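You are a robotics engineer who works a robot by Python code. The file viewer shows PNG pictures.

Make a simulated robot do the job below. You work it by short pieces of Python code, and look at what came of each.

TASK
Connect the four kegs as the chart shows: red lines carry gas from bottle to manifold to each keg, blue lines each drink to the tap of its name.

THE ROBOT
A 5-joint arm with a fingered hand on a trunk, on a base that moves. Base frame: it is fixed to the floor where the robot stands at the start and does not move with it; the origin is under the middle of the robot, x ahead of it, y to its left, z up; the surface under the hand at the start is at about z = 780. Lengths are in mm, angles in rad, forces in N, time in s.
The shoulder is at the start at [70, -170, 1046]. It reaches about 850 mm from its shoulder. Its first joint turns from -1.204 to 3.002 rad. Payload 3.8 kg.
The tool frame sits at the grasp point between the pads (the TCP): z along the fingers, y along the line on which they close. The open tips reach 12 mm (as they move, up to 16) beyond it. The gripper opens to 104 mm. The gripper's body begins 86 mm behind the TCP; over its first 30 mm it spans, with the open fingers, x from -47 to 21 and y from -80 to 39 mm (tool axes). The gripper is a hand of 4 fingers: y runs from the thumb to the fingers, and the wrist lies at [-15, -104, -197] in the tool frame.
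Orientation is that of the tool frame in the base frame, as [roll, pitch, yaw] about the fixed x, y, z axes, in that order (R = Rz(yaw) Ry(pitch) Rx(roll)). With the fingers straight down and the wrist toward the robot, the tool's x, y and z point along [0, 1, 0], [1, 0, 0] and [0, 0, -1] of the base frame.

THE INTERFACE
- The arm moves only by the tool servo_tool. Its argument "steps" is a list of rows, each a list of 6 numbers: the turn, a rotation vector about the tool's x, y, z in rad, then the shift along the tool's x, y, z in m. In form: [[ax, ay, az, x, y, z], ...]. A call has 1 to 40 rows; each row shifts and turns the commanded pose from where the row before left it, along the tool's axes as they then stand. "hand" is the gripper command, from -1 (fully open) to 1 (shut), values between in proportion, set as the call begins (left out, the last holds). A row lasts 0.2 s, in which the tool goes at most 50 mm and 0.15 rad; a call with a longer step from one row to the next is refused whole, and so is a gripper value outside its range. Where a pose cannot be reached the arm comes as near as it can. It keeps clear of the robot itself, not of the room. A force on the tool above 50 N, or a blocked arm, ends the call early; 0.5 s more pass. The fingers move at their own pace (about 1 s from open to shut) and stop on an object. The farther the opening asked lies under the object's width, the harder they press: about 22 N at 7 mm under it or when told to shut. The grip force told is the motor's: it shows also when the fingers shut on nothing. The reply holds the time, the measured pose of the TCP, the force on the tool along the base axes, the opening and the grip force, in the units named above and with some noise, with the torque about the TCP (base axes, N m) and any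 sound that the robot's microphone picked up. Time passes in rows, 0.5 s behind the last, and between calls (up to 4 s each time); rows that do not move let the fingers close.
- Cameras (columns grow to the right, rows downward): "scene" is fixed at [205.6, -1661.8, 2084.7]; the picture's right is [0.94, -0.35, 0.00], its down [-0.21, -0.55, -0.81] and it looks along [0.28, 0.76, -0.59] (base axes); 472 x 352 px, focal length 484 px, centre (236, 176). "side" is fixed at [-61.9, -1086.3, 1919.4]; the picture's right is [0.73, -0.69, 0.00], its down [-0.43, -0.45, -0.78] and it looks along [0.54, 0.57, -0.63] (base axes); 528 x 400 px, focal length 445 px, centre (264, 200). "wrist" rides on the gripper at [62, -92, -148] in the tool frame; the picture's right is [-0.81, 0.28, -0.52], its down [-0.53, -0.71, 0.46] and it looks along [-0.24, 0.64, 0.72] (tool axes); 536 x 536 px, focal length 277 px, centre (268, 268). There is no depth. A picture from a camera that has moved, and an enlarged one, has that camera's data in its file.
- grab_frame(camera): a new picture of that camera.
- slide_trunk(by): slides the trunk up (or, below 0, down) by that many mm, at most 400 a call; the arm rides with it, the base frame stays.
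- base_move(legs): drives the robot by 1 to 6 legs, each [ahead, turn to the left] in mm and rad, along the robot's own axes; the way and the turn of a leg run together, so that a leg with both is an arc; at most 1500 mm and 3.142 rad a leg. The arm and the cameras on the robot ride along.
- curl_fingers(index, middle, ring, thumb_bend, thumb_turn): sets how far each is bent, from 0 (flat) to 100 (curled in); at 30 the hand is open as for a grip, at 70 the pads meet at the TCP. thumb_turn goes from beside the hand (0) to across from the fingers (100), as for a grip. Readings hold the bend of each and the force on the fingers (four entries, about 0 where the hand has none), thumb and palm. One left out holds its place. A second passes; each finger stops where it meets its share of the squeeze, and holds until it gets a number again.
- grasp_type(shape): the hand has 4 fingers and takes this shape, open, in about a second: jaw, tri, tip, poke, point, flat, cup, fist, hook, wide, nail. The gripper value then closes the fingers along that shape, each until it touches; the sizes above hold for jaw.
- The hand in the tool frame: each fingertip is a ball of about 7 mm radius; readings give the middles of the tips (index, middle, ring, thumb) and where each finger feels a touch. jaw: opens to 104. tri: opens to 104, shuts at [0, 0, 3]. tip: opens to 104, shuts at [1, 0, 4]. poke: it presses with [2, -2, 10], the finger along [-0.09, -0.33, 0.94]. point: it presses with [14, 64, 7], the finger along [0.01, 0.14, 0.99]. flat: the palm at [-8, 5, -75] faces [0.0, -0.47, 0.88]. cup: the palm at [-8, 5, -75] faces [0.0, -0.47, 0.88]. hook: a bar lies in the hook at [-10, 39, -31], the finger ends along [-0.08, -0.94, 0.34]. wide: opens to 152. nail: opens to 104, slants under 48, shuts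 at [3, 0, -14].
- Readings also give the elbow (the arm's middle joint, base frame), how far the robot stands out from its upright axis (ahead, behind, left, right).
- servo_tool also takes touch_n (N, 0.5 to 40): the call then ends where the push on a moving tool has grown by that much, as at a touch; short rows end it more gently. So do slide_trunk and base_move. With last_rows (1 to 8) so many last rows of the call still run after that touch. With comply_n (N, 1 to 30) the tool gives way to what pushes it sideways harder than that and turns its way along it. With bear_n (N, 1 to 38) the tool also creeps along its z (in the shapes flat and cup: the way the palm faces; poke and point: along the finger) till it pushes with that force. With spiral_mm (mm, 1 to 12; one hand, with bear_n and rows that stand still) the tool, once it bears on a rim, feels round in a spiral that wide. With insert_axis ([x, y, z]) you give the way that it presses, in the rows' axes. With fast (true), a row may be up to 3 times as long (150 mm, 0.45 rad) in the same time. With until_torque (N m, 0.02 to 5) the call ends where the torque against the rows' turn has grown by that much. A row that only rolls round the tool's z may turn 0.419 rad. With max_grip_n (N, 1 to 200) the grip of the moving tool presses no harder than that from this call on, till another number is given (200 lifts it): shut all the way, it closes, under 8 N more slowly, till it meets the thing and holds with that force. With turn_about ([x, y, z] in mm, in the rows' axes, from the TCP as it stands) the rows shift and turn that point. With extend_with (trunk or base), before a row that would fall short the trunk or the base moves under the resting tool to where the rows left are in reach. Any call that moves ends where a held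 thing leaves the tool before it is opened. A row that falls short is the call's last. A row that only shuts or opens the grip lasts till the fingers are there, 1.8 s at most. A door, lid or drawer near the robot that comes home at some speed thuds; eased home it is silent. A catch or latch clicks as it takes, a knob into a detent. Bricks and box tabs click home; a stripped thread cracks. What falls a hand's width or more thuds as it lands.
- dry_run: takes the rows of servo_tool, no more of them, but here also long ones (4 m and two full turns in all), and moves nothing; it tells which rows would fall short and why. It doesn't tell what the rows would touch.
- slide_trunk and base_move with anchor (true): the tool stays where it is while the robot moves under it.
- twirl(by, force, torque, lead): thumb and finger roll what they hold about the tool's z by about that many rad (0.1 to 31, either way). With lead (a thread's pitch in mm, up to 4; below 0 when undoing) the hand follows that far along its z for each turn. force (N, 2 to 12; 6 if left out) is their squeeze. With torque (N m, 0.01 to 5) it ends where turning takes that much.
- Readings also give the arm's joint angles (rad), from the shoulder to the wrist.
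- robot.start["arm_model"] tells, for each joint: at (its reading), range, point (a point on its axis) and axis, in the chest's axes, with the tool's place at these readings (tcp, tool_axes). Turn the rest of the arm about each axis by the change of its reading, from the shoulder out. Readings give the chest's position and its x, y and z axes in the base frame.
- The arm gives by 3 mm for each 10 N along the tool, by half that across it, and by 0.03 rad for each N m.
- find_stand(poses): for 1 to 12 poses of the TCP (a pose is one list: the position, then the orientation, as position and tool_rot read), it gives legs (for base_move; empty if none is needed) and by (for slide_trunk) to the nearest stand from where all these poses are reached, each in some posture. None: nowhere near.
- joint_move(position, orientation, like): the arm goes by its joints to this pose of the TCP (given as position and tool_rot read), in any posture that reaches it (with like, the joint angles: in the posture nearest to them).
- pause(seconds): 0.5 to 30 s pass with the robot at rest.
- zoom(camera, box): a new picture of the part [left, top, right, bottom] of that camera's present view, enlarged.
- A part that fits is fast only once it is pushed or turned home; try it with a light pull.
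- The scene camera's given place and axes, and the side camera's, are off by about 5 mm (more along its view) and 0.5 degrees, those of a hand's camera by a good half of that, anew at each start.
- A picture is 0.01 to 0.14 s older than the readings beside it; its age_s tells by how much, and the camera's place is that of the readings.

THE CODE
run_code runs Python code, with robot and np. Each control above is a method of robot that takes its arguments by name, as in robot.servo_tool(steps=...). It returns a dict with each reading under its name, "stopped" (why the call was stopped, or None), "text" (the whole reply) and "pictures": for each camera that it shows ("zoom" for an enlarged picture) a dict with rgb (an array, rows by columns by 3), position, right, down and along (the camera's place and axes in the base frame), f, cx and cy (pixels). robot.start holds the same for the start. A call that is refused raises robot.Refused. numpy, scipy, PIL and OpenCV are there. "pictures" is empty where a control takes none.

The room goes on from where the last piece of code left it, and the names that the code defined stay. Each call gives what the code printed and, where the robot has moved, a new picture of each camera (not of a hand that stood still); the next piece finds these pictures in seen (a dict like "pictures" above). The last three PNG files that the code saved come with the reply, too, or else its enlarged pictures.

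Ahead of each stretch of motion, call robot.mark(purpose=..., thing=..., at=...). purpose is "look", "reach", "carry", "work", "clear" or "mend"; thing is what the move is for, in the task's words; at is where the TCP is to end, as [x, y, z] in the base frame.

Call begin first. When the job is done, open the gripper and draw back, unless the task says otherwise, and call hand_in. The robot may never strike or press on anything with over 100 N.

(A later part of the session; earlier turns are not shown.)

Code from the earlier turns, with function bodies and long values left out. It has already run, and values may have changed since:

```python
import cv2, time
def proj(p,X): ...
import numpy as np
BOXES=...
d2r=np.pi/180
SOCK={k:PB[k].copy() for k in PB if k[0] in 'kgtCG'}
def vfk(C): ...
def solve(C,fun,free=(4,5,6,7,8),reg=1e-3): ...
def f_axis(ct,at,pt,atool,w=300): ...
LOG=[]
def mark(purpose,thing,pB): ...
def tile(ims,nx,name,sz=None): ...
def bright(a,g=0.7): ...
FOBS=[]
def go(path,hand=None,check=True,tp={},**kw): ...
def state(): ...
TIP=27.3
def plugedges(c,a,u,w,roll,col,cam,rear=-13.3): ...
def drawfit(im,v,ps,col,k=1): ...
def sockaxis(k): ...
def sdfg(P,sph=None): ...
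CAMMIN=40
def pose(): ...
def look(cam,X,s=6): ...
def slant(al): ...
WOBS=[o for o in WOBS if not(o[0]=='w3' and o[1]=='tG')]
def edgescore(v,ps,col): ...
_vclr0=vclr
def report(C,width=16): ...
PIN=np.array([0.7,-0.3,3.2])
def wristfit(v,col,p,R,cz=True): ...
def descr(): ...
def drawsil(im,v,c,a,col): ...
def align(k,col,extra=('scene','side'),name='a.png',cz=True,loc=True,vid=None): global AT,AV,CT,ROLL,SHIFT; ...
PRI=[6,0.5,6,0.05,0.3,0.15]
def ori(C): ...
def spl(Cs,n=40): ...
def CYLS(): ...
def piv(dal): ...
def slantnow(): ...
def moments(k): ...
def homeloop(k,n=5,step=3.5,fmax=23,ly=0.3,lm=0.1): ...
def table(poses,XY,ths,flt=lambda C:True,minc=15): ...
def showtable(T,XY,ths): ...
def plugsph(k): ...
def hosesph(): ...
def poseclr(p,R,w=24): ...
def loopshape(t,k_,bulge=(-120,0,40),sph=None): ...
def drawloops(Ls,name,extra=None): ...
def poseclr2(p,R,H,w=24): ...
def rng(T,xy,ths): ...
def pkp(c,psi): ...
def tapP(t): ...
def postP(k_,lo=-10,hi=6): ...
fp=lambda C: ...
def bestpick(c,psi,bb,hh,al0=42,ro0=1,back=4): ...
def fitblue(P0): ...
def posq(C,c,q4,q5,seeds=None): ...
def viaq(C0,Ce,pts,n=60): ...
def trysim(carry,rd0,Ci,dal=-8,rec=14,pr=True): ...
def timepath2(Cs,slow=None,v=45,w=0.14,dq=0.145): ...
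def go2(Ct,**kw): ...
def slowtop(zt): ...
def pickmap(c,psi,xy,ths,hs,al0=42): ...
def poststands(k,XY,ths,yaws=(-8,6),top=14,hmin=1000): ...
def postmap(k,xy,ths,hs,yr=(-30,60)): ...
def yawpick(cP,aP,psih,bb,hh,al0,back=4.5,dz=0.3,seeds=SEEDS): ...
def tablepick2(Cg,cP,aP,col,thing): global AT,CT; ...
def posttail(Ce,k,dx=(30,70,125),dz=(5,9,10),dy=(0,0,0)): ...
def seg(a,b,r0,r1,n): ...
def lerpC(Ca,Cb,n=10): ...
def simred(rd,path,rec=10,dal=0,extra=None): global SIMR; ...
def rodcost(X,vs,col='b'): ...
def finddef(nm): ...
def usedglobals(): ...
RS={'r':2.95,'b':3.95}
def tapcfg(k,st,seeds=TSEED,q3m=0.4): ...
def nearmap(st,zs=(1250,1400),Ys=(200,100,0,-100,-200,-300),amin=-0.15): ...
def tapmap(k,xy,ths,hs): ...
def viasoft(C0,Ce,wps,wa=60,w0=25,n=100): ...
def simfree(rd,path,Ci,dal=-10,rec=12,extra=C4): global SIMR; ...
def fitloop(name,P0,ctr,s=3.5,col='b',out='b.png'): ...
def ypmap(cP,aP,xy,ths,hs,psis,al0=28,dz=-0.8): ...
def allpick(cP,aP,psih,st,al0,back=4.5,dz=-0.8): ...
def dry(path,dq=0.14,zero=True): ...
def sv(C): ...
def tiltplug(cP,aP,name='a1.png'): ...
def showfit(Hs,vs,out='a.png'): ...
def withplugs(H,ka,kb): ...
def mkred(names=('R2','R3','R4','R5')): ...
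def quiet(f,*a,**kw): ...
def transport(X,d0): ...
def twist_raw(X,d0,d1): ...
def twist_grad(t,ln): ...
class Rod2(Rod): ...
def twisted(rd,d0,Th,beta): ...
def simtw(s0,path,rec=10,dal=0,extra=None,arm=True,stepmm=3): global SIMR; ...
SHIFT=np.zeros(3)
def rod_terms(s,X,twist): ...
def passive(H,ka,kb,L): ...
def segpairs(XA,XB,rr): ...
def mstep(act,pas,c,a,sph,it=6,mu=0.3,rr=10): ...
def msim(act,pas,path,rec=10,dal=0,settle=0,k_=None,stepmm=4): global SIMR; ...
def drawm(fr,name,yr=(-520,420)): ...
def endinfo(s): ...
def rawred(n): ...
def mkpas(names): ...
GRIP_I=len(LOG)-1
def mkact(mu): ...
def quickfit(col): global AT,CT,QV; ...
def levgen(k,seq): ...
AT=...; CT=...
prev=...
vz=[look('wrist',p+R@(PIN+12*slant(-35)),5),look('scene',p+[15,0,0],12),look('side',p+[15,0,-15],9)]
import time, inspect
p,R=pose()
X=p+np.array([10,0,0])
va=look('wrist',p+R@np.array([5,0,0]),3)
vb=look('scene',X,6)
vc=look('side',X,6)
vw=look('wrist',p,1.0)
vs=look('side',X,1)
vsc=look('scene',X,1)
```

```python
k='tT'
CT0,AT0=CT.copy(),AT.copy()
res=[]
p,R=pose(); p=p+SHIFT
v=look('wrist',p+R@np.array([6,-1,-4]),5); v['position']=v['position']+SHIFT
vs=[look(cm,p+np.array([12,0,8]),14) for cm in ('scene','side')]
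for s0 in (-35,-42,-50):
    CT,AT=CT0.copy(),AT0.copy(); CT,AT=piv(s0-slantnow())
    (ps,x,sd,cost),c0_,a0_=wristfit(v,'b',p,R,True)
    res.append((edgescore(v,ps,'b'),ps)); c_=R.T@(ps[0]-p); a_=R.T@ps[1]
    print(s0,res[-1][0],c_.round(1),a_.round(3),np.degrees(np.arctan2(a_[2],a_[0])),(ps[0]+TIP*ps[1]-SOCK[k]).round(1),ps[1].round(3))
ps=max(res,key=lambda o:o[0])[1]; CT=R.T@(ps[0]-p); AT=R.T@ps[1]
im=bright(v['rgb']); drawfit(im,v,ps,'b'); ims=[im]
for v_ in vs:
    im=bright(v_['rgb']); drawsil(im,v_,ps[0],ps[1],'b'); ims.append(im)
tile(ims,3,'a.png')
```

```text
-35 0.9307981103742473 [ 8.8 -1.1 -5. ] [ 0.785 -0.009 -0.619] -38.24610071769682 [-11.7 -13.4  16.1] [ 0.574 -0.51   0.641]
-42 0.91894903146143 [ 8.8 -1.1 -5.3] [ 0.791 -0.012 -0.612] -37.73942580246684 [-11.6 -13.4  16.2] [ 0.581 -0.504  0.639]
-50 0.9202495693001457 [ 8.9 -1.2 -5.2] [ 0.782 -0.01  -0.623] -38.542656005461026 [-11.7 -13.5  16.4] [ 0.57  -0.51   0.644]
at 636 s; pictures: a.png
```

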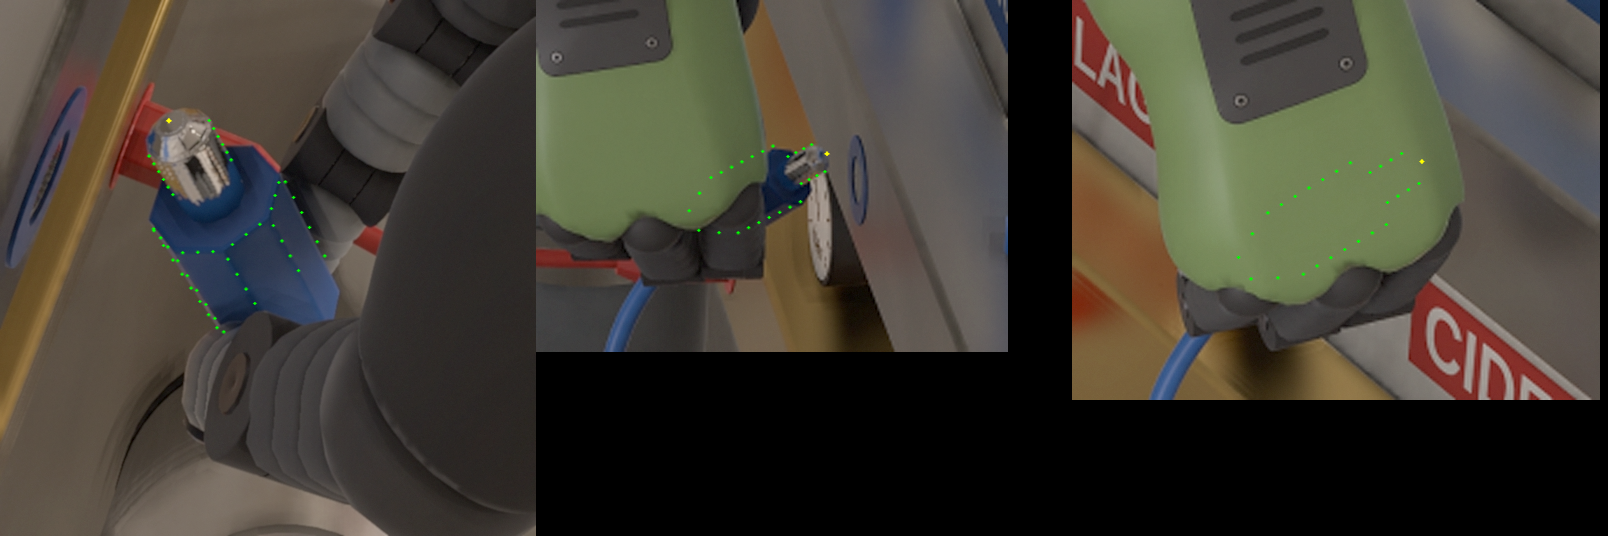

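```python
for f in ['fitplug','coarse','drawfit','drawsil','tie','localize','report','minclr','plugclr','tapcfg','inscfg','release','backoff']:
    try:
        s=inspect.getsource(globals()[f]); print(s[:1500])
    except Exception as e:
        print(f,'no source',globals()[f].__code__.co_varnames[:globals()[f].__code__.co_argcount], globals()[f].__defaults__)
ims=[bright(AV[0]['rgb']),bright(QV[0]['rgb']),bright(v['rgb'])]
drawfit(ims[1],QV[0],QV[1],'b')
tile(ims,3,'a.png')
print(GRIP_I,len(LOG))
for r in LOG[GRIP_I-1:]:
    print(r['time_s'],r['grip_width'],r['gripper_force'],r['fingertips'][0],r['fingertips'][3],r['touch'][0],r['touch'][3])
```

```text
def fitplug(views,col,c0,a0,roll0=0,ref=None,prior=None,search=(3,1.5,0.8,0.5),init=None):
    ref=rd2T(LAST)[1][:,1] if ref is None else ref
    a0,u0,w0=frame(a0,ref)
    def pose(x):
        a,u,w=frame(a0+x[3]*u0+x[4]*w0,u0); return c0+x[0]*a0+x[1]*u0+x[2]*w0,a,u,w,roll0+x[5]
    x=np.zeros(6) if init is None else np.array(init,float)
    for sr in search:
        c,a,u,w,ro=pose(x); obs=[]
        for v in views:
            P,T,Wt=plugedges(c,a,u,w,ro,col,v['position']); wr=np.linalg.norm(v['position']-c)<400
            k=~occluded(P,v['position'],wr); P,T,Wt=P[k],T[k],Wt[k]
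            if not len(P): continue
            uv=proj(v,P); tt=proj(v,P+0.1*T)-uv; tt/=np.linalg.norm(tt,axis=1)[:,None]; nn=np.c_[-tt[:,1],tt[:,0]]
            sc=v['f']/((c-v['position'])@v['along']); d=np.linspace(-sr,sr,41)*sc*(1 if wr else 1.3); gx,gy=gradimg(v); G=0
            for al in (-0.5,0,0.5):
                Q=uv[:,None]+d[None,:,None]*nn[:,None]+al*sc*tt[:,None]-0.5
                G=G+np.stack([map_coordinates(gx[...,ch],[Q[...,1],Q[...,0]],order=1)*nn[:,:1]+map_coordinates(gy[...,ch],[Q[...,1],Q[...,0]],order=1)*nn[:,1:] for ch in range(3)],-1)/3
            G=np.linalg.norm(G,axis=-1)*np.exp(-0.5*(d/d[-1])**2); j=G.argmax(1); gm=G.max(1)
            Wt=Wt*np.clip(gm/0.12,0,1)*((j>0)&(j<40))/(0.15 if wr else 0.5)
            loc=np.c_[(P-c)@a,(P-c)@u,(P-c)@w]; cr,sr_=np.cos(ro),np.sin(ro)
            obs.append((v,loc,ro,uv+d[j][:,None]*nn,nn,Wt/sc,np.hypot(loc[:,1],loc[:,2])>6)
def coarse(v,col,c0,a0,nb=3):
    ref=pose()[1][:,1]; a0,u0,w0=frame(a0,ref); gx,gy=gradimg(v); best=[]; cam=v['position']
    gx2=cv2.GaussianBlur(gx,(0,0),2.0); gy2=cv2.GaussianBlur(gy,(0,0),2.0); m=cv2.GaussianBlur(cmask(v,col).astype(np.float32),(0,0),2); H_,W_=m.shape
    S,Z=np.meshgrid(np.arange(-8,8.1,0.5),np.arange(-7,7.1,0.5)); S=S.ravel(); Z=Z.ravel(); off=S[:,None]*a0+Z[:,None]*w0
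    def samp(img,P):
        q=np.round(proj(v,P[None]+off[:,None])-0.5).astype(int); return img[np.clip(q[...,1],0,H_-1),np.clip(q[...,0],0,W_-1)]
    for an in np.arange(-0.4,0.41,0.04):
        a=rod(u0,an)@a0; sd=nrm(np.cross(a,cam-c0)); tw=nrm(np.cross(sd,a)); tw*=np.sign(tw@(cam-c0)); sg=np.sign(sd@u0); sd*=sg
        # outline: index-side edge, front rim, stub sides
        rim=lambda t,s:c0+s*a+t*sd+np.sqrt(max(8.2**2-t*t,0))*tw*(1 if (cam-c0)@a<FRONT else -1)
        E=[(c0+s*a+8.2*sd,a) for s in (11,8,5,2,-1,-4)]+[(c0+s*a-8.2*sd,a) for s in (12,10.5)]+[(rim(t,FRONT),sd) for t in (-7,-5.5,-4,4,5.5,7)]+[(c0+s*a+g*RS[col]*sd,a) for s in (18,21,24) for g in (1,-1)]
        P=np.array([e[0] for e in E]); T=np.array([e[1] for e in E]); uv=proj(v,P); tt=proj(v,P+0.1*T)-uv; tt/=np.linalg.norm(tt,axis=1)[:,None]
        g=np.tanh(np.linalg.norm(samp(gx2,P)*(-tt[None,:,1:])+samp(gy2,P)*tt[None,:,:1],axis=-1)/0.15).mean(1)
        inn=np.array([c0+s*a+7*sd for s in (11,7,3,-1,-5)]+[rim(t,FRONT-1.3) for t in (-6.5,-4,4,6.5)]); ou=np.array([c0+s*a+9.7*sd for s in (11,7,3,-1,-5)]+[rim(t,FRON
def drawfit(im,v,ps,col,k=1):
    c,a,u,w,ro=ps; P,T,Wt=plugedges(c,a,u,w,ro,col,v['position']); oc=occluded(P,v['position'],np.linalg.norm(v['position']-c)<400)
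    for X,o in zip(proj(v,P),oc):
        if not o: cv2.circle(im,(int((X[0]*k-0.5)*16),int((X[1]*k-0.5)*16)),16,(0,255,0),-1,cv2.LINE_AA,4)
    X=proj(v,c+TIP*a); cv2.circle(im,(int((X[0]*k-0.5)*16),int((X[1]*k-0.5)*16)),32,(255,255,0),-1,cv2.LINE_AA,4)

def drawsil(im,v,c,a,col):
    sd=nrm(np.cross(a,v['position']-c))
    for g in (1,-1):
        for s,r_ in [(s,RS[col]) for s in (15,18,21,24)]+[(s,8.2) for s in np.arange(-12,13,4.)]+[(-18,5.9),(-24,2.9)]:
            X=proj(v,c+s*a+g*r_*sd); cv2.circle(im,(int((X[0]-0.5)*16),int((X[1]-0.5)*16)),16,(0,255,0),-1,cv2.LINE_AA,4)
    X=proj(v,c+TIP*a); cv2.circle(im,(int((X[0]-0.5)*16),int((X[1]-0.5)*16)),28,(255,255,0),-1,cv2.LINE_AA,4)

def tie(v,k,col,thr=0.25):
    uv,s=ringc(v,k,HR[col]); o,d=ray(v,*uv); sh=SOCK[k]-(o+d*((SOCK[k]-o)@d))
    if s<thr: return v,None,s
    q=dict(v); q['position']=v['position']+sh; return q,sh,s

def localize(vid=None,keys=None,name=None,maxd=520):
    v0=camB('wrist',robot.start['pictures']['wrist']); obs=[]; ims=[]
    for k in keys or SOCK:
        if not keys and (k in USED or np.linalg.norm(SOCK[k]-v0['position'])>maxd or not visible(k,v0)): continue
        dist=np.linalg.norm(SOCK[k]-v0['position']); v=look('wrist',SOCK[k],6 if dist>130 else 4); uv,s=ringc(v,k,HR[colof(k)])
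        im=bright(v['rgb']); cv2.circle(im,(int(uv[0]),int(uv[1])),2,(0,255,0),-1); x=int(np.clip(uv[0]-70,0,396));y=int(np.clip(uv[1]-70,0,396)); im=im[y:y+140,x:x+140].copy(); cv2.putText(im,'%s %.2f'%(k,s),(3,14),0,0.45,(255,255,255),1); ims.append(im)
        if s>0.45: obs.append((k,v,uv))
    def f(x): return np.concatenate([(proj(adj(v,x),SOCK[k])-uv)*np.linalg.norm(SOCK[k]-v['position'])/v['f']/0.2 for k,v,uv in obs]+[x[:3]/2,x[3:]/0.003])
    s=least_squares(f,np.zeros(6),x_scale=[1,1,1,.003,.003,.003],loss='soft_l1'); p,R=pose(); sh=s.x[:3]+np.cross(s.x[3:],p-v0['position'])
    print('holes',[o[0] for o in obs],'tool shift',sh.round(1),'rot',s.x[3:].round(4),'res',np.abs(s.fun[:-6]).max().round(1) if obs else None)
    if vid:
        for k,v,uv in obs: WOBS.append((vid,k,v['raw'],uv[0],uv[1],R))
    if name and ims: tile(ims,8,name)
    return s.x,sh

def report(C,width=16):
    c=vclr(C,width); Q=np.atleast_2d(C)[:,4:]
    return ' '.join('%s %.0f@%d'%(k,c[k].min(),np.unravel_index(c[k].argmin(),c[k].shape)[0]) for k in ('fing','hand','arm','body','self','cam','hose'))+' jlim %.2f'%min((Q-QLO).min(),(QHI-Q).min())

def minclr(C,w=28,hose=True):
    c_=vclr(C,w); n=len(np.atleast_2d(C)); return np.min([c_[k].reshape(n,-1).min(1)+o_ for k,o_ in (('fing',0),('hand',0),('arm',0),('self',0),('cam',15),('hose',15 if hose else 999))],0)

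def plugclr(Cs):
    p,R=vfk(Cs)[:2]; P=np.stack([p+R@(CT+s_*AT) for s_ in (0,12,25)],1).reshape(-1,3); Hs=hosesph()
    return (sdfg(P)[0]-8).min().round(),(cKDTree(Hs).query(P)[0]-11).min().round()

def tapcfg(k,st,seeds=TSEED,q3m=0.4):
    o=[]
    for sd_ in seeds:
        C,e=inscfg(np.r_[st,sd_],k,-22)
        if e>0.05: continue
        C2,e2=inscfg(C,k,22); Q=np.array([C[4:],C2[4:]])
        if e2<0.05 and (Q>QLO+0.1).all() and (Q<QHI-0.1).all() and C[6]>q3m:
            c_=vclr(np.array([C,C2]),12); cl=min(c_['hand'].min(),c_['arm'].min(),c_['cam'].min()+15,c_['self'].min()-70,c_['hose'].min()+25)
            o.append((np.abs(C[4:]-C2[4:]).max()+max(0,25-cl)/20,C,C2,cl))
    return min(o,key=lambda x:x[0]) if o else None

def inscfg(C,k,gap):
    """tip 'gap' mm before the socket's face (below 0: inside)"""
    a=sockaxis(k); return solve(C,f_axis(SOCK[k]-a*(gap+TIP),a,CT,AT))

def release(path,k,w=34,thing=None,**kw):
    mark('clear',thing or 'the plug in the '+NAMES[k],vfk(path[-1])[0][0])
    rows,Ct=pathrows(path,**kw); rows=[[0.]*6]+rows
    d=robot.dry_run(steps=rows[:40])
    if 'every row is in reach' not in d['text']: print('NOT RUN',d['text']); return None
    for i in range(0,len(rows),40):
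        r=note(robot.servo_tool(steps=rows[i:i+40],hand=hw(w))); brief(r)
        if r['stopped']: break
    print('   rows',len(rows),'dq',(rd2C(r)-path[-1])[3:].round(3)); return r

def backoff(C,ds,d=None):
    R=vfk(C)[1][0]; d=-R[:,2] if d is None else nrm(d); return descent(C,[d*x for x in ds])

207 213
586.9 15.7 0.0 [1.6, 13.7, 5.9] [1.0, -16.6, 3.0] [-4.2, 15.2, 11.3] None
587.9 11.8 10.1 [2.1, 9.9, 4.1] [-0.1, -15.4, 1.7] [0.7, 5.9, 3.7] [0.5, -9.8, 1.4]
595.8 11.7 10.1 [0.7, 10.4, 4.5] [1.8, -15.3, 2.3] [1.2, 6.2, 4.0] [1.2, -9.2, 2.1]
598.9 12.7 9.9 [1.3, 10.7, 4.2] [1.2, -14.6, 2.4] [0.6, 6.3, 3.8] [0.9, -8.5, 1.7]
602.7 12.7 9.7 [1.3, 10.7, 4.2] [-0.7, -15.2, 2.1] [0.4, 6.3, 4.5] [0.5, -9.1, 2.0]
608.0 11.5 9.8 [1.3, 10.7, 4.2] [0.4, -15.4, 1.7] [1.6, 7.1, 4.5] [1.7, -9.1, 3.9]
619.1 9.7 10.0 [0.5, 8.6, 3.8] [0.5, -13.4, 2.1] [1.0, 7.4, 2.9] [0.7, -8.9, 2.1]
at 636 s; pictures: a.png
```

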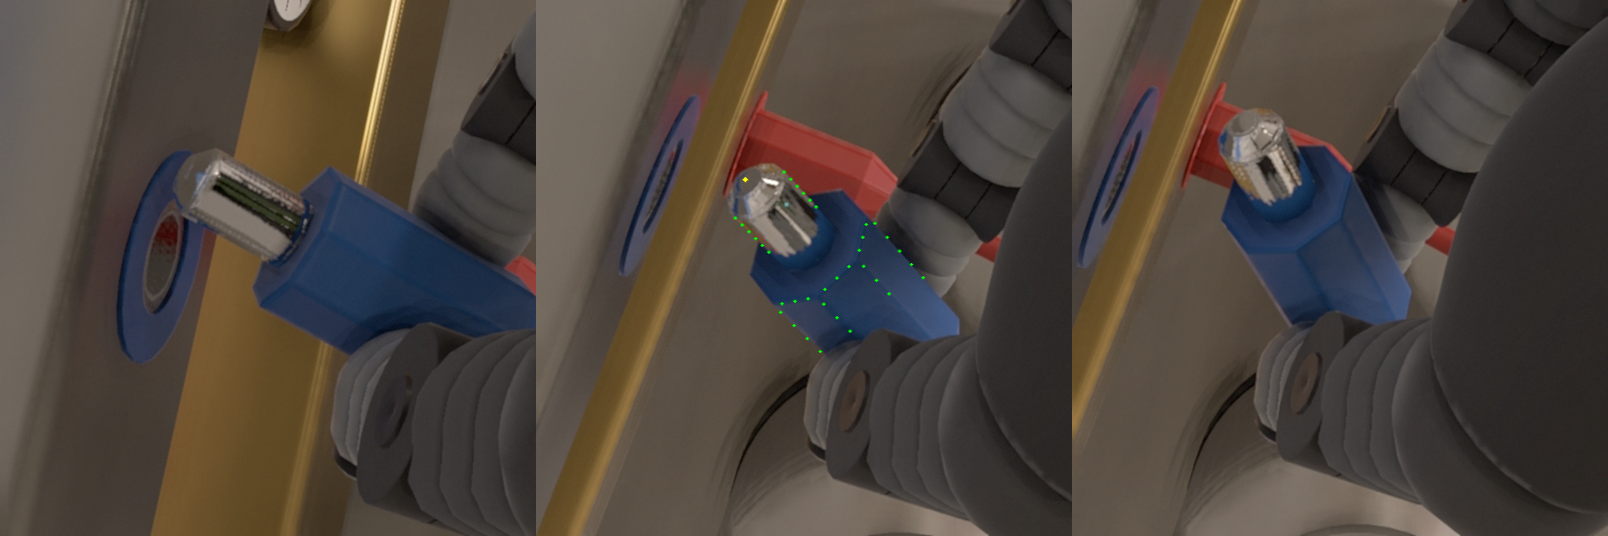

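```python
CT1,AT1=CT.copy(),AT.copy()
p,R=pose(); p=p+SHIFT
def fitview(vv):
    (ps,x,sd,cost),c0_,a0_=wristfit(vv,'b',p,R,True); c_=R.T@(ps[0]-p); a_=R.T@ps[1]
    print('%.2f'%edgescore(vv,ps,'b'),c_.round(1),a_.round(3),np.degrees(np.arctan2(a_[2],a_[0])).round(1),'roll',round(ps[4]/d2r)); return ps
va2=dict(va); va2['position']=va['position']+SHIFT
ps_a=fitview(va2); ps_b=fitview(v)
print(QV[1][4]/d2r, R.T@(QV[1][0]-p))
# crop both to the same tool-frame window
def warp(vv,s=9,n=420):
    c=p+R@np.array([6,-1,-4]); u0=proj(vv,c); f=vv['f']/277
    M=np.array([[s/f,0,n/2-u0[0]*s/f],[0,s/f,n/2-u0[1]*s/f]])
    return cv2.warpAffine(bright(vv['rgb']),M,(n,n),flags=cv2.INTER_CUBIC)
tile([warp(QV[0],6,536),warp(va2,6,536),warp(v,6,536)],3,'a.png')
print(PRI)
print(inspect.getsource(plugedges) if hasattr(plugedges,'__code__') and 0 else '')
```

```text
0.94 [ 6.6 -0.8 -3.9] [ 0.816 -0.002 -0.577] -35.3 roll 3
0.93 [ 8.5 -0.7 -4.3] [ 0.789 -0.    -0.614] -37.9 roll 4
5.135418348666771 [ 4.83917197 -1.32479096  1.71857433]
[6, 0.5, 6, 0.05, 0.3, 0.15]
at 636 s; pictures: a.png
```

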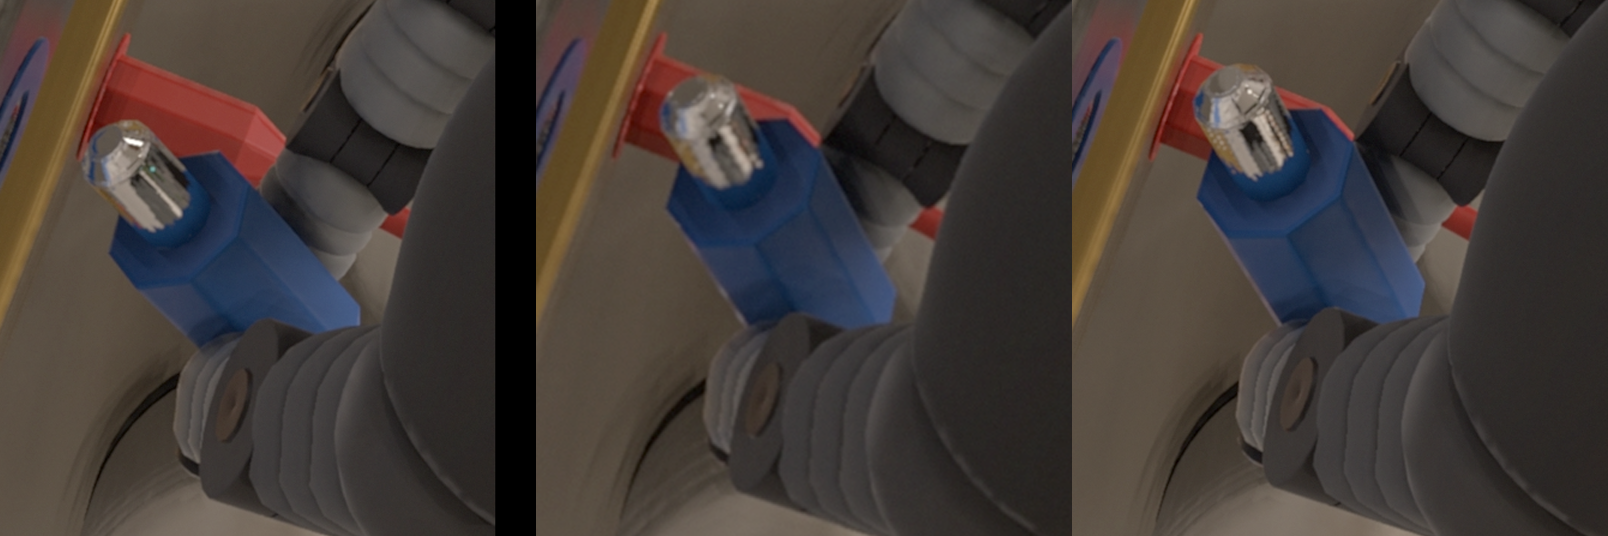

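```python
for i,r in enumerate(LOG):
    if i>120 and r['gripper_force']>1: print(i,r['time_s'],'w',r['grip_width'],'gf',r['gripper_force'],'|F| %.1f'%np.linalg.norm(r['ft_force']),r.get('heard') or '',(r['stopped'] or '')[:25])
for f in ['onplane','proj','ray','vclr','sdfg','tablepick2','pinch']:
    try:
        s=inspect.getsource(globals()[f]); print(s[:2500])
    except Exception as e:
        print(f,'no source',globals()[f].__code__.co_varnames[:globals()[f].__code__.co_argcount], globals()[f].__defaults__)
```

```text
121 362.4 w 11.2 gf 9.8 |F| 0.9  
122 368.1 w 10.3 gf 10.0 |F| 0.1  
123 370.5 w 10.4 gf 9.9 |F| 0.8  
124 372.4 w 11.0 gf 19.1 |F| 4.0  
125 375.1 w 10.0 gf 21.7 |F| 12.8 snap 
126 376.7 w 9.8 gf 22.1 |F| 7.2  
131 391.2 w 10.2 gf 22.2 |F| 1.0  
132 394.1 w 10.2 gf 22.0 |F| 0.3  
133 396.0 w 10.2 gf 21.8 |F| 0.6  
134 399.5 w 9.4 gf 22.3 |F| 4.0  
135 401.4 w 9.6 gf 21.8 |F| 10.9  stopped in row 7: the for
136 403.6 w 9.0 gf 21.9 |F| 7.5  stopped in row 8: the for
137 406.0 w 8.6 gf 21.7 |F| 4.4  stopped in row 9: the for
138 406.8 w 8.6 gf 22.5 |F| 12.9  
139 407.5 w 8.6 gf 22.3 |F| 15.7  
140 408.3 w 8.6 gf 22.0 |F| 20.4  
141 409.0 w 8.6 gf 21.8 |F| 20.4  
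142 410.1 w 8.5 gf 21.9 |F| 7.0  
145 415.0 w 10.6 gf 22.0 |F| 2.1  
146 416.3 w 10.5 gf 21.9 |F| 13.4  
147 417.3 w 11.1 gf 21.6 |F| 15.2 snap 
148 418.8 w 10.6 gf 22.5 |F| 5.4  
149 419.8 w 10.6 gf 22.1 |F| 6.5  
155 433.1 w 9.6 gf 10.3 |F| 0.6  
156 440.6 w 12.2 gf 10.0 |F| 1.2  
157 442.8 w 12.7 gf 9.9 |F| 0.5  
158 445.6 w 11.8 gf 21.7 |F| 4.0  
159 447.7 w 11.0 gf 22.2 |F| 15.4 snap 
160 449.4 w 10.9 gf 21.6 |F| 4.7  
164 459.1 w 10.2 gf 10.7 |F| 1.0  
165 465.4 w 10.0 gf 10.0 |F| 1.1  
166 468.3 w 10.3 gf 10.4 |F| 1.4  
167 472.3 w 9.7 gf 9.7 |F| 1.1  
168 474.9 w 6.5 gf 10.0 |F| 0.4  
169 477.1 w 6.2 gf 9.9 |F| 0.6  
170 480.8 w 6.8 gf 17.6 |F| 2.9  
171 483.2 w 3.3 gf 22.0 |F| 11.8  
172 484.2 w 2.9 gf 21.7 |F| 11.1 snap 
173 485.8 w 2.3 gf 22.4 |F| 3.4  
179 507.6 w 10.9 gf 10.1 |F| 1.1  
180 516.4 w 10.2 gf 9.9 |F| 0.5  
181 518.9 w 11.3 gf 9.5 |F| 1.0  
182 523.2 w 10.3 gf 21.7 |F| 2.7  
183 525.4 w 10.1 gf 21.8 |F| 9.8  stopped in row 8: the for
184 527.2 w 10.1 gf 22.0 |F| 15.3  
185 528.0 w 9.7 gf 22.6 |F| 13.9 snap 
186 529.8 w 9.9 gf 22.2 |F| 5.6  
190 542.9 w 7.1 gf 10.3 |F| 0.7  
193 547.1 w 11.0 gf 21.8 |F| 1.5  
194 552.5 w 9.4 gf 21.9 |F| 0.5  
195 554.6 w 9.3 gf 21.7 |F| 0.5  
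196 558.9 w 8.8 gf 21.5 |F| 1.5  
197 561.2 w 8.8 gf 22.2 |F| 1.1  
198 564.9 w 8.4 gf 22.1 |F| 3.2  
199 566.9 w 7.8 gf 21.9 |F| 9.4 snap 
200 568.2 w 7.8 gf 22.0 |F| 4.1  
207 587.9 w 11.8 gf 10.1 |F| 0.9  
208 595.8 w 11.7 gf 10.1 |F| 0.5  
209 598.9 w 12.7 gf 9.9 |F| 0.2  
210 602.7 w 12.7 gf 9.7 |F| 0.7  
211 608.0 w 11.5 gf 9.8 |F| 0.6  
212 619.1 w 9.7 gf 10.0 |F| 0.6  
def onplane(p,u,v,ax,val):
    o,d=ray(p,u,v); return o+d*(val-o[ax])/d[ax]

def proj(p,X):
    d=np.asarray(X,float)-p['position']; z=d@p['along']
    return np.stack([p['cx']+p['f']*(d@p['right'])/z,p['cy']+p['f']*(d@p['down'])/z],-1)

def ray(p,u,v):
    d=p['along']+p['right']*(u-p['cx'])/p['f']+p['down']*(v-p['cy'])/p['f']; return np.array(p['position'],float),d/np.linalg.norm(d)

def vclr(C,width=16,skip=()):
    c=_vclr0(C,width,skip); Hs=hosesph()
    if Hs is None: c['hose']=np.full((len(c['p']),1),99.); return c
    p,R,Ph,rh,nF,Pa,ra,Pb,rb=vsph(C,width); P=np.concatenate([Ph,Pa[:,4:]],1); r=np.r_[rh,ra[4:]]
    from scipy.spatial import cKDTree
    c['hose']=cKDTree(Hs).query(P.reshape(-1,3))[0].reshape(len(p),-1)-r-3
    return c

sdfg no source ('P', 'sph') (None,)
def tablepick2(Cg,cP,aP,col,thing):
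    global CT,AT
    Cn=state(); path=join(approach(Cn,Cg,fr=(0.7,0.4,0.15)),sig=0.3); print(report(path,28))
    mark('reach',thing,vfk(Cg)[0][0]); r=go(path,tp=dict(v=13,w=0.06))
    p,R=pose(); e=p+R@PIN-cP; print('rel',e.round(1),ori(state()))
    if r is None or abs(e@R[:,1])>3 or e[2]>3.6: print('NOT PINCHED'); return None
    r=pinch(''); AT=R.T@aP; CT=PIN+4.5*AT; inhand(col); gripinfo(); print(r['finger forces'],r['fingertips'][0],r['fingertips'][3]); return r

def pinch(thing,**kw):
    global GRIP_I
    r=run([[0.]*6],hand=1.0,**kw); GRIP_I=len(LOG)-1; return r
at 636 s; pictures: none, as the robot has not moved
```

```python
def ov(vv,s=2):
    im=cv2.resize(bright(vv['rgb']),None,fx=s,fy=s,interpolation=cv2.INTER_CUBIC)
    for z,c in ((1178,(0,255,0)),(1228,(0,255,0)),(1105,(255,255,0))):
        for Y in np.arange(-260,260,10.):
            u=proj(vv,np.array([964,Y,z]))*s; cv2.circle(im,(int(u[0]),int(u[1])),1,c,-1)
    for kk in ('tT','tL','tC'):
        u=proj(vv,SOCK[kk])*s; cv2.circle(im,(int(u[0]),int(u[1])),2,(255,0,255),-1)
    return im
tile([ov(vb),ov(vc)],2,'a.png')
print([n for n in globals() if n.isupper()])
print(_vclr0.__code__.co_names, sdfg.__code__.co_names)
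```

```text
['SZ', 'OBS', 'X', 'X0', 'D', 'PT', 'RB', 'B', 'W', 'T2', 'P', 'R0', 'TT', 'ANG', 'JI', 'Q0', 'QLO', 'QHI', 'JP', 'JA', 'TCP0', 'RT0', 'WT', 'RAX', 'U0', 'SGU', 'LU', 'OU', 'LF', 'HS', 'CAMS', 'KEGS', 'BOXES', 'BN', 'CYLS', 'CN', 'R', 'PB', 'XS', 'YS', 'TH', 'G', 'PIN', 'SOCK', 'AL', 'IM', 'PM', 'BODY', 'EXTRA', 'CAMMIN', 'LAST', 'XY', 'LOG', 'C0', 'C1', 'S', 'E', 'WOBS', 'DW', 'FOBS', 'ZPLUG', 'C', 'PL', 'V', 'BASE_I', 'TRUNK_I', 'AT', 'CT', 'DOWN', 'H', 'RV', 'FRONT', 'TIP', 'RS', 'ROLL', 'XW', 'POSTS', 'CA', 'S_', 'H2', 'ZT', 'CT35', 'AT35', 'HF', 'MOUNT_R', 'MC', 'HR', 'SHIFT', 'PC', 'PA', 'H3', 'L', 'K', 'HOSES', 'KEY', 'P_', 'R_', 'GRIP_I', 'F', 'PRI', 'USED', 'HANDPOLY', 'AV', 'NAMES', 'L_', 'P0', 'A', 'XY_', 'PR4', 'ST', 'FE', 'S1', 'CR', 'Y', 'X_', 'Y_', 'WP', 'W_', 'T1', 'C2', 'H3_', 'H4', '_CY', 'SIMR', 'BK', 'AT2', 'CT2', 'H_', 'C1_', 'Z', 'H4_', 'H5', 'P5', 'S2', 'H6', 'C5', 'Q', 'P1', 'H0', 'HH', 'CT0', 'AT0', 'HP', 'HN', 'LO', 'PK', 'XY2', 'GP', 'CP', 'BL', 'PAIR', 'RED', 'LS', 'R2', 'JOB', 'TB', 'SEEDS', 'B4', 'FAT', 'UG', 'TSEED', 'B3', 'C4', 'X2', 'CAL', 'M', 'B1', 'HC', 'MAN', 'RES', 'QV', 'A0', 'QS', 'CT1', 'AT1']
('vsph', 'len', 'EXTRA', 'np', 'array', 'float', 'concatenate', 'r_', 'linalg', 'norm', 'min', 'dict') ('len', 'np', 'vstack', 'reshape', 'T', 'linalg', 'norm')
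at 636 s; pictures: none, as the robot has not moved
```

View a.png

```text
The path a.png is not an absolute path, it should start with `/`. Maybe you meant /a.png?
```

```python
print(BOXES); print(CYLS); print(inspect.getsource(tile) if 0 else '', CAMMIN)
import os; print(os.getcwd())
tile([ov(vb),ov(vc)],2,'c.png')
```

```text
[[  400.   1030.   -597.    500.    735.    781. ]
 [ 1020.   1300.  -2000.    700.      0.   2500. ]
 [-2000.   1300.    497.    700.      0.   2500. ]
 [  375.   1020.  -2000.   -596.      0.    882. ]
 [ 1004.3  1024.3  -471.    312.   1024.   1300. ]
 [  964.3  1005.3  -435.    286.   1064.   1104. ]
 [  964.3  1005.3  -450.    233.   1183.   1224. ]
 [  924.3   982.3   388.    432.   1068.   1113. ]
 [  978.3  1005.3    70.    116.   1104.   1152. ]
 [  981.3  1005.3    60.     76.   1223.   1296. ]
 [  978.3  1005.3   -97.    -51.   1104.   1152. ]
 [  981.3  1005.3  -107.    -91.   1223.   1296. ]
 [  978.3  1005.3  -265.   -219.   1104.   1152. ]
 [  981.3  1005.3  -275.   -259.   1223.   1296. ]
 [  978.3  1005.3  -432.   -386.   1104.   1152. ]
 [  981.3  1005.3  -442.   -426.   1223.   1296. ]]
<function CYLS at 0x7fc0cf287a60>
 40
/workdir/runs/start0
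at 636 s; pictures: none, as the robot has not moved
```

View /workdir/runs/start0/c.png

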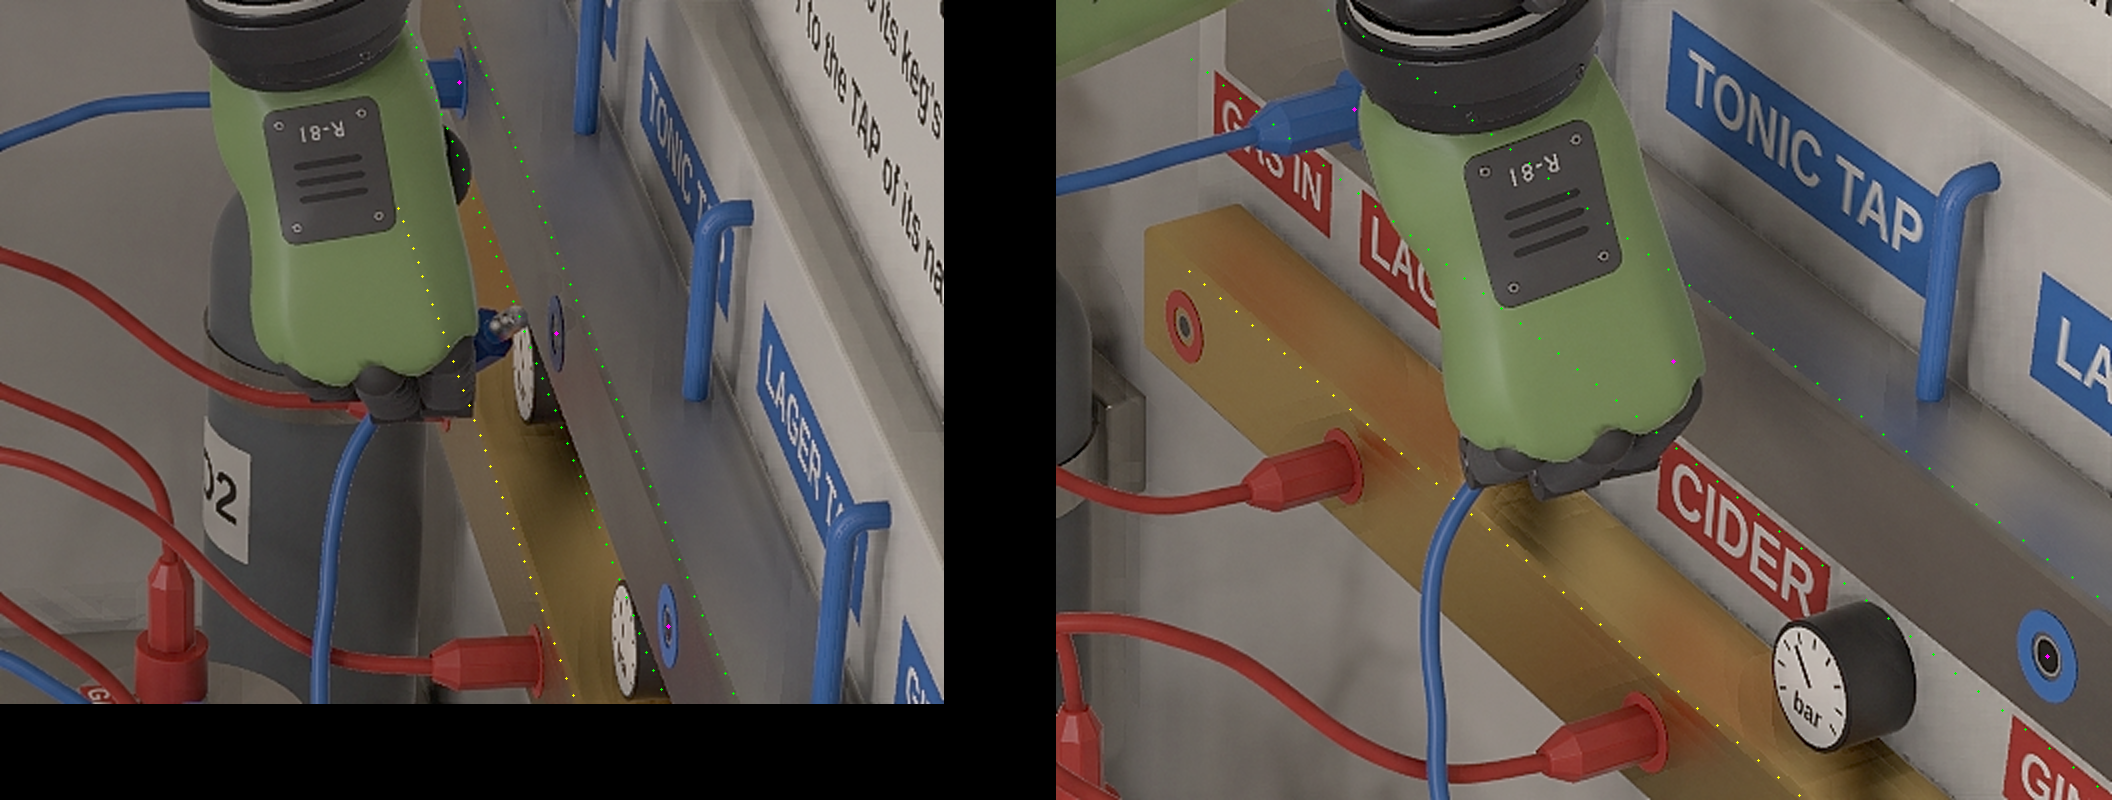

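```python
CT,AT=np.array([7.6,-1.0,-4.0]),slant(-37.5); print(RS, descr())
Cn=state(); a=sockaxis(k); pf,Rf=[x[0] for x in vfk(Cn)[:2]]; p,R=pose(); OFF=(p+SHIFT)-pf; print(OFF, ori(Cn), sv(Cn))
def hookcfg(C,tipB,s_,A_):
    ct,at=piv(s_-slantnow()); return solve(C,f_axis(np.array(tipB,float)-OFF,a,ct+TIP*at,slant(A_)))
for dh in (0,-30,-60,-100):
  for A_ in (17,22,27,32):
    C=Cn.copy(); C[3]+=dh; C[6]=0.4
    C,e=hookcfg(C,[974,-16,1175],-37.5,A_)
    C2,e2=hookcfg(C,[974,-16,1180],36,36)
    print(dh,A_,'e %.2f'%e,C[4:].round(2),report(C,12),'sv %.2f'%sv(C),'| end %.2f'%e2,C2[4:].round(2),report(C2,12)[:22])
```

```text
{'r': 2.95, 'b': 3.95} in hand [ 7.6 -1.  -4. ] slant -37.5 yaw 0.0
[ 0.65638815 -1.50007412  0.09154778] psi -1 al 16 ro 38 0.20037881185080805
0 17 e 19.88 [ 1.43  0.57  0.14 -1.33  1.93] fing 23@0 hand 34@0 arm 108@0 body 390@0 self 229@0 cam 90@0 hose 44@0 jlim 0.11 sv 0.18 | end 0.00 [ 1.85  0.68 -0.67 -0.62  2.06] fing 22@0 hand 61@0 ar
0 22 e 9.33 [ 1.41  0.57  0.14 -1.27  1.99] fing 13@0 hand 29@0 arm 106@0 body 390@0 self 229@0 cam 90@0 hose 44@0 jlim 0.11 sv 0.17 | end 0.00 [ 1.85  0.68 -0.67 -0.62  2.06] fing 22@0 hand 61@0 ar
0 27 e 0.00 [ 1.35  0.56  0.24 -1.27  2.07] fing 6@0 hand 26@0 arm 108@0 body 390@0 self 228@0 cam 90@0 hose 42@0 jlim 0.20 sv 0.16 | end 0.00 [ 0.99  0.58  0.97 -1.61  2.23] fing 22@0 hand 61@0 ar
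0 32 e 0.00 [ 1.19  0.55  0.52 -1.36  2.17] fing 6@0 hand 30@0 arm 118@0 body 390@0 self 218@0 cam 90@0 hose 41@0 jlim 0.49 sv 0.19 | end 0.00 [ 0.99  0.58  0.97 -1.61  2.23] fing 22@0 hand 61@0 ar
-30 17 e 18.34 [ 1.48  0.58  0.14 -1.37  1.92] fing 21@0 hand 33@0 arm 104@0 body 390@0 self 228@0 cam 90@0 hose 44@0 jlim 0.11 sv 0.19 | end 0.00 [ 1.93  0.7  -0.68 -0.66  2.06] fing 22@0 hand 61@0 ar
-30 22 e 7.56 [ 1.47  0.57  0.14 -1.32  1.98] fing 12@0 hand 28@0 arm 103@0 body 390@0 self 228@0 cam 90@0 hose 44@0 jlim 0.11 sv 0.18 | end 0.00 [ 1.93  0.7  -0.68 -0.66  2.06] fing 22@0 hand 61@0 ar
-30 27 e 0.00 [ 1.35  0.56  0.34 -1.37  2.07] fing 6@0 hand 26@0 arm 108@0 body 390@0 self 228@0 cam 90@0 hose 42@0 jlim 0.31 sv 0.18 | end 0.00 [ 1.04  0.59  0.98 -1.66  2.21] fing 22@0 hand 61@0 ar
-30 32 e 0.00 [ 1.22  0.55  0.57 -1.42  2.16] fing 6@0 hand 30@0 arm 118@0 body 390@0 self 220@0 cam 90@0 hose 41@0 jlim 0.53 sv 0.21 | end 0.00 [ 1.04  0.59  0.98 -1.66  2.21] fing 22@0 hand 61@0 ar
-60 17 e 17.98 [ 1.54  0.59  0.14 -1.42  1.91] fing 21@0 hand 32@0 arm 102@0 body 390@0 self 227@0 cam 90@0 hose 44@0 jlim 0.11 sv 0.19 | end 0.00 [ 1.99  0.72 -0.69 -0.7   2.05] fing 22@0 hand 61@0 ar
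-60 22 e 6.99 [ 1.53  0.58  0.14 -1.36  1.97] fing 11@0 hand 27@0 arm 101@0 body 390@0 self 227@0 cam 90@0 hose 43@0 jlim 0.11 sv 0.19 | end 0.00 [ 1.99  0.72 -0.69 -0.7   2.05] fing 22@0 hand 61@0 ar
-60 27 e 0.00 [ 1.39  0.57  0.37 -1.43  2.06] fing 6@0 hand 26@0 arm 107@0 body 390@0 self 230@0 cam 90@0 hose 42@0 jlim 0.33 sv 0.19 | end 0.00 [ 1.1   0.6   0.98 -1.71  2.19] fing 22@0 hand 61@0 ar
-60 32 e 0.00 [ 1.26  0.56  0.58 -1.48  2.14] fing 6@0 hand 30@0 arm 118@0 body 390@0 self 223@0 cam 90@0 hose 41@0 jlim 0.53 sv 0.22 | end 0.00 [ 1.1   0.6   0.98 -1.71  2.19] fing 22@0 hand 61@0 ar
-100 17 e 19.27 [ 1.61  0.6   0.14 -1.47  1.9 ] fing 22@0 hand 33@0 arm 101@0 body 390@0 self 225@0 cam 90@0 hose 43@0 jlim 0.10 sv 0.20 | end 0.00 [ 2.07  0.73 -0.68 -0.77  2.06] fing 22@0 hand 61@0 ar
-100 22 e 8.05 [ 1.6   0.59  0.14 -1.41  1.96] fing 12@0 hand 28@0 arm 99@0 body 390@0 self 225@0 cam 90@0 hose 42@0 jlim 0.11 sv 0.19 | end 0.00 [ 2.07  0.73 -0.68 -0.77  2.06] fing 22@0 hand 61@0 ar
-100 27 e 0.00 [ 1.48  0.58  0.34 -1.47  2.04] fing 5@0 hand 26@0 arm 104@0 body 390@0 self 227@0 cam 90@0 hose 42@0 jlim 0.31 sv 0.19 | end 0.00 [ 1.19  0.6   0.96 -1.76  2.17] fing 22@0 hand 61@0 ar
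-100 32 e 0.00 [ 1.34  0.57  0.58 -1.53  2.13] fing 5@0 hand 30@0 arm 116@0 body 390@0 self 229@0 cam 90@0 hose 41@0 jlim 0.47 sv 0.22 | end 0.00 [ 1.19  0.6   0.96 -1.76  2.17] fing 22@0 hand 61@0 ar
at 636 s; pictures: none, as the robot has not moved
```

```python
Cn=state(); s0=-37.5
t0=vfk(Cn)[0][0]+OFF+vfk(Cn)[1][0]@(CT+TIP*AT); print(t0)
wp=[(t0,16.2),([953,-24,1198],19),([956,-18,1180],22.5),([963,-16,1176],25.5),([972,-16,1176.5],27.5)]
P1_=[Cn]
for tp_,A_ in wp[1:]:
    C=P1_[-1].copy(); C[6]=max(C[6],0.3); C,e=hookcfg(C,tp_,s0,A_); P1_.append(C); print(round(e,2),C[4:].round(2))
path1=spl(np.array(P1_)) if 0 else None
def hookseq(C,seq):
    out=[C]
    for tp_,s_,A_ in seq:
        C,e=hookcfg(out[-1],tp_,s_,A_); out.append(C)
        if e>0.05: print('miss',e)
    return np.array(out)
seq=[([972,-16,z],s0,27.5) for z in (1179,1181.5,1183.5)]
for tau in (60,55,50,44,38,31,24,17,10,4,-2):
    A_=np.interp(tau,[-2,45,65],[36,29,27.5]); e_=np.arcsin(0.79*np.sin(tau*d2r)); top=max(2*np.cos(e_),3.95*np.cos(e_)-2*np.sin(e_))
    seq.append(([np.interp(tau,[-2,30,65],[973,974,972]),-16,1183-top+np.interp(tau,[10,45,65],[0,2,2])],A_-tau,A_))
P2_=hookseq(P1_[-1],seq)
for C in list(P1_)+list(P2_[1:]):
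    pp,RR=[x[0] for x in vfk(C)[:2]]; print((pp+OFF+RR@PIN).round(1),ori(C),report(C,12)[:60],'sv %.2f'%sv(C))
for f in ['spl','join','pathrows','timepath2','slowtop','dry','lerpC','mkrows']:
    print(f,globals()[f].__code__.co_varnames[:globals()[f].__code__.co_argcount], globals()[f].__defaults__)
```

```text
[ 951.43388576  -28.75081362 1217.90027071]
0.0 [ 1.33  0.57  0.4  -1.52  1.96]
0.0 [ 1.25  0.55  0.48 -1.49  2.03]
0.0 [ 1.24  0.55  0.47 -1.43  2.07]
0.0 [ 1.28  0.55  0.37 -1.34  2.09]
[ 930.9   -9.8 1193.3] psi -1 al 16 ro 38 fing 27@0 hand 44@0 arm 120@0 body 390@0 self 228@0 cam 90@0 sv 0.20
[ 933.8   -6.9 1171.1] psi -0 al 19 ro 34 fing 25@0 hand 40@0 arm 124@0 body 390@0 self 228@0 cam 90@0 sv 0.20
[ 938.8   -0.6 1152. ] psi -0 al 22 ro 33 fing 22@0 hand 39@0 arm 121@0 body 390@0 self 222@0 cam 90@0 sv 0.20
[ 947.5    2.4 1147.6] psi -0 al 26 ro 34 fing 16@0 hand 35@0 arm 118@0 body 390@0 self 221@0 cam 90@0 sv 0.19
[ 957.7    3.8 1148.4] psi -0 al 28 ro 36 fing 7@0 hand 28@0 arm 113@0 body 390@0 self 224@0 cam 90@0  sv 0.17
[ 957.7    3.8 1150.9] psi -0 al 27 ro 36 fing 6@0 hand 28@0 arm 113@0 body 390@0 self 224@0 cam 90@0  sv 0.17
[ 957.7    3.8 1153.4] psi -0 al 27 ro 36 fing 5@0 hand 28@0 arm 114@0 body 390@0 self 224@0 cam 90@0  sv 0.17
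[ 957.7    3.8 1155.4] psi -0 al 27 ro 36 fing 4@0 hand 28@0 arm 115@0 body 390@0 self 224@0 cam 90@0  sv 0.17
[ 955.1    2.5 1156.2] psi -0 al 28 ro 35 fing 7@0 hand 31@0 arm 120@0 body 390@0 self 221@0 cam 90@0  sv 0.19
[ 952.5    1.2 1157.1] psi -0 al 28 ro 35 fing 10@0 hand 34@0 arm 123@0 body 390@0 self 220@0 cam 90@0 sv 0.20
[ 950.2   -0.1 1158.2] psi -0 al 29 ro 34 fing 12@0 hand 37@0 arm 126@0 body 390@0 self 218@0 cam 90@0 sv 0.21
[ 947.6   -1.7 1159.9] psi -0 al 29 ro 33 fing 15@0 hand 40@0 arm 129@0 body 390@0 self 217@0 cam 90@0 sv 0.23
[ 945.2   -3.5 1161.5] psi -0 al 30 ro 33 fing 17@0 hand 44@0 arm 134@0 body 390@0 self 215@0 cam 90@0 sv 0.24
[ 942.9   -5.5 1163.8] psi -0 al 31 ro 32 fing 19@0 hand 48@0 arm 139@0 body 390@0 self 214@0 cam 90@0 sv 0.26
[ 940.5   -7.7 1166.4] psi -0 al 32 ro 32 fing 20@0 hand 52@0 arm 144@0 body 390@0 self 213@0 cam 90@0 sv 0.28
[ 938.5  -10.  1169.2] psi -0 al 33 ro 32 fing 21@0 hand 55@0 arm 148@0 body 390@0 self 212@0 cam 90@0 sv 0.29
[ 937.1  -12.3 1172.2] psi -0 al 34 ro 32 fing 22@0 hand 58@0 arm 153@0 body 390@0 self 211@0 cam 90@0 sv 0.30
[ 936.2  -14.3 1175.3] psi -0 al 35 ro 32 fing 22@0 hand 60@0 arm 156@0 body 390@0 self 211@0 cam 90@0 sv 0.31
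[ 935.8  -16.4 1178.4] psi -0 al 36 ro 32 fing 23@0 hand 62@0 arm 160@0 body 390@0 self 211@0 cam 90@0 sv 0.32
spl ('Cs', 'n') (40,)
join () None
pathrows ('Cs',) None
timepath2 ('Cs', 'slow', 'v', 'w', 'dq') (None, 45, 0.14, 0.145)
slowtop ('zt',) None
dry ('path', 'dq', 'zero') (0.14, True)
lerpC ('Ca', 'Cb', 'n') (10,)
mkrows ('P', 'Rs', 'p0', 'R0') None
at 636 s; pictures: none, as the robot has not moved
```

```python
P1_[-1]=hookcfg(P1_[-1],[971.5,-16,1176.5],s0,27.5)[0]
path=spl(np.array(P1_)); print(report(path,12))
mark('mend','the Tonic drink line\'s plug, to set it level in the fingers',vfk(path[-1])[0][0])
r=go(path,tp=dict(v=12,w=0.06))
p,R=pose(); v=look('wrist',p+R@(CT+AT*9),5); vs=[look(cm,p+np.array([12,0,8]),12) for cm in ('scene','side')]
v['position']=v['position']+SHIFT
tile([bright(v['rgb'])]+[bright(x['rgb']) for x in vs],3,'a.png')
```

```text
fing 7@39 hand 28@39 arm 113@39 body 390@0 self 221@31 cam 90@39 hose 43@33 jlim 0.11
t 638.5 stop None | p [ 954.6    4.2 1148.6] F [-0.2 -0.1  0.2] T [-0.02, -0.01, 0.02] w 8.7 gf 9.9 | base [ 74.  -48.6] 42.0 h 1395.3 q [ 1.265  0.552  0.403 -1.361  2.094] | model err [ 2.2  1.7 -0.6] [-0.    -0.     0.002]
    {'touch': [[1.0, 8.5, 3.9], None, None, [1.3, -7.8, 2.4]], "joints allow a turn about the tool's z of": [0.0, 0.0]}
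   rows 8 miss [ 0.1  0.7 -1.5] [-0.35  0.14 -0.03] dq [-0.269 -0.012  0.     0.022 -0.016  0.003]
at 639 s; pictures: scene, wrist, side, a.png
```

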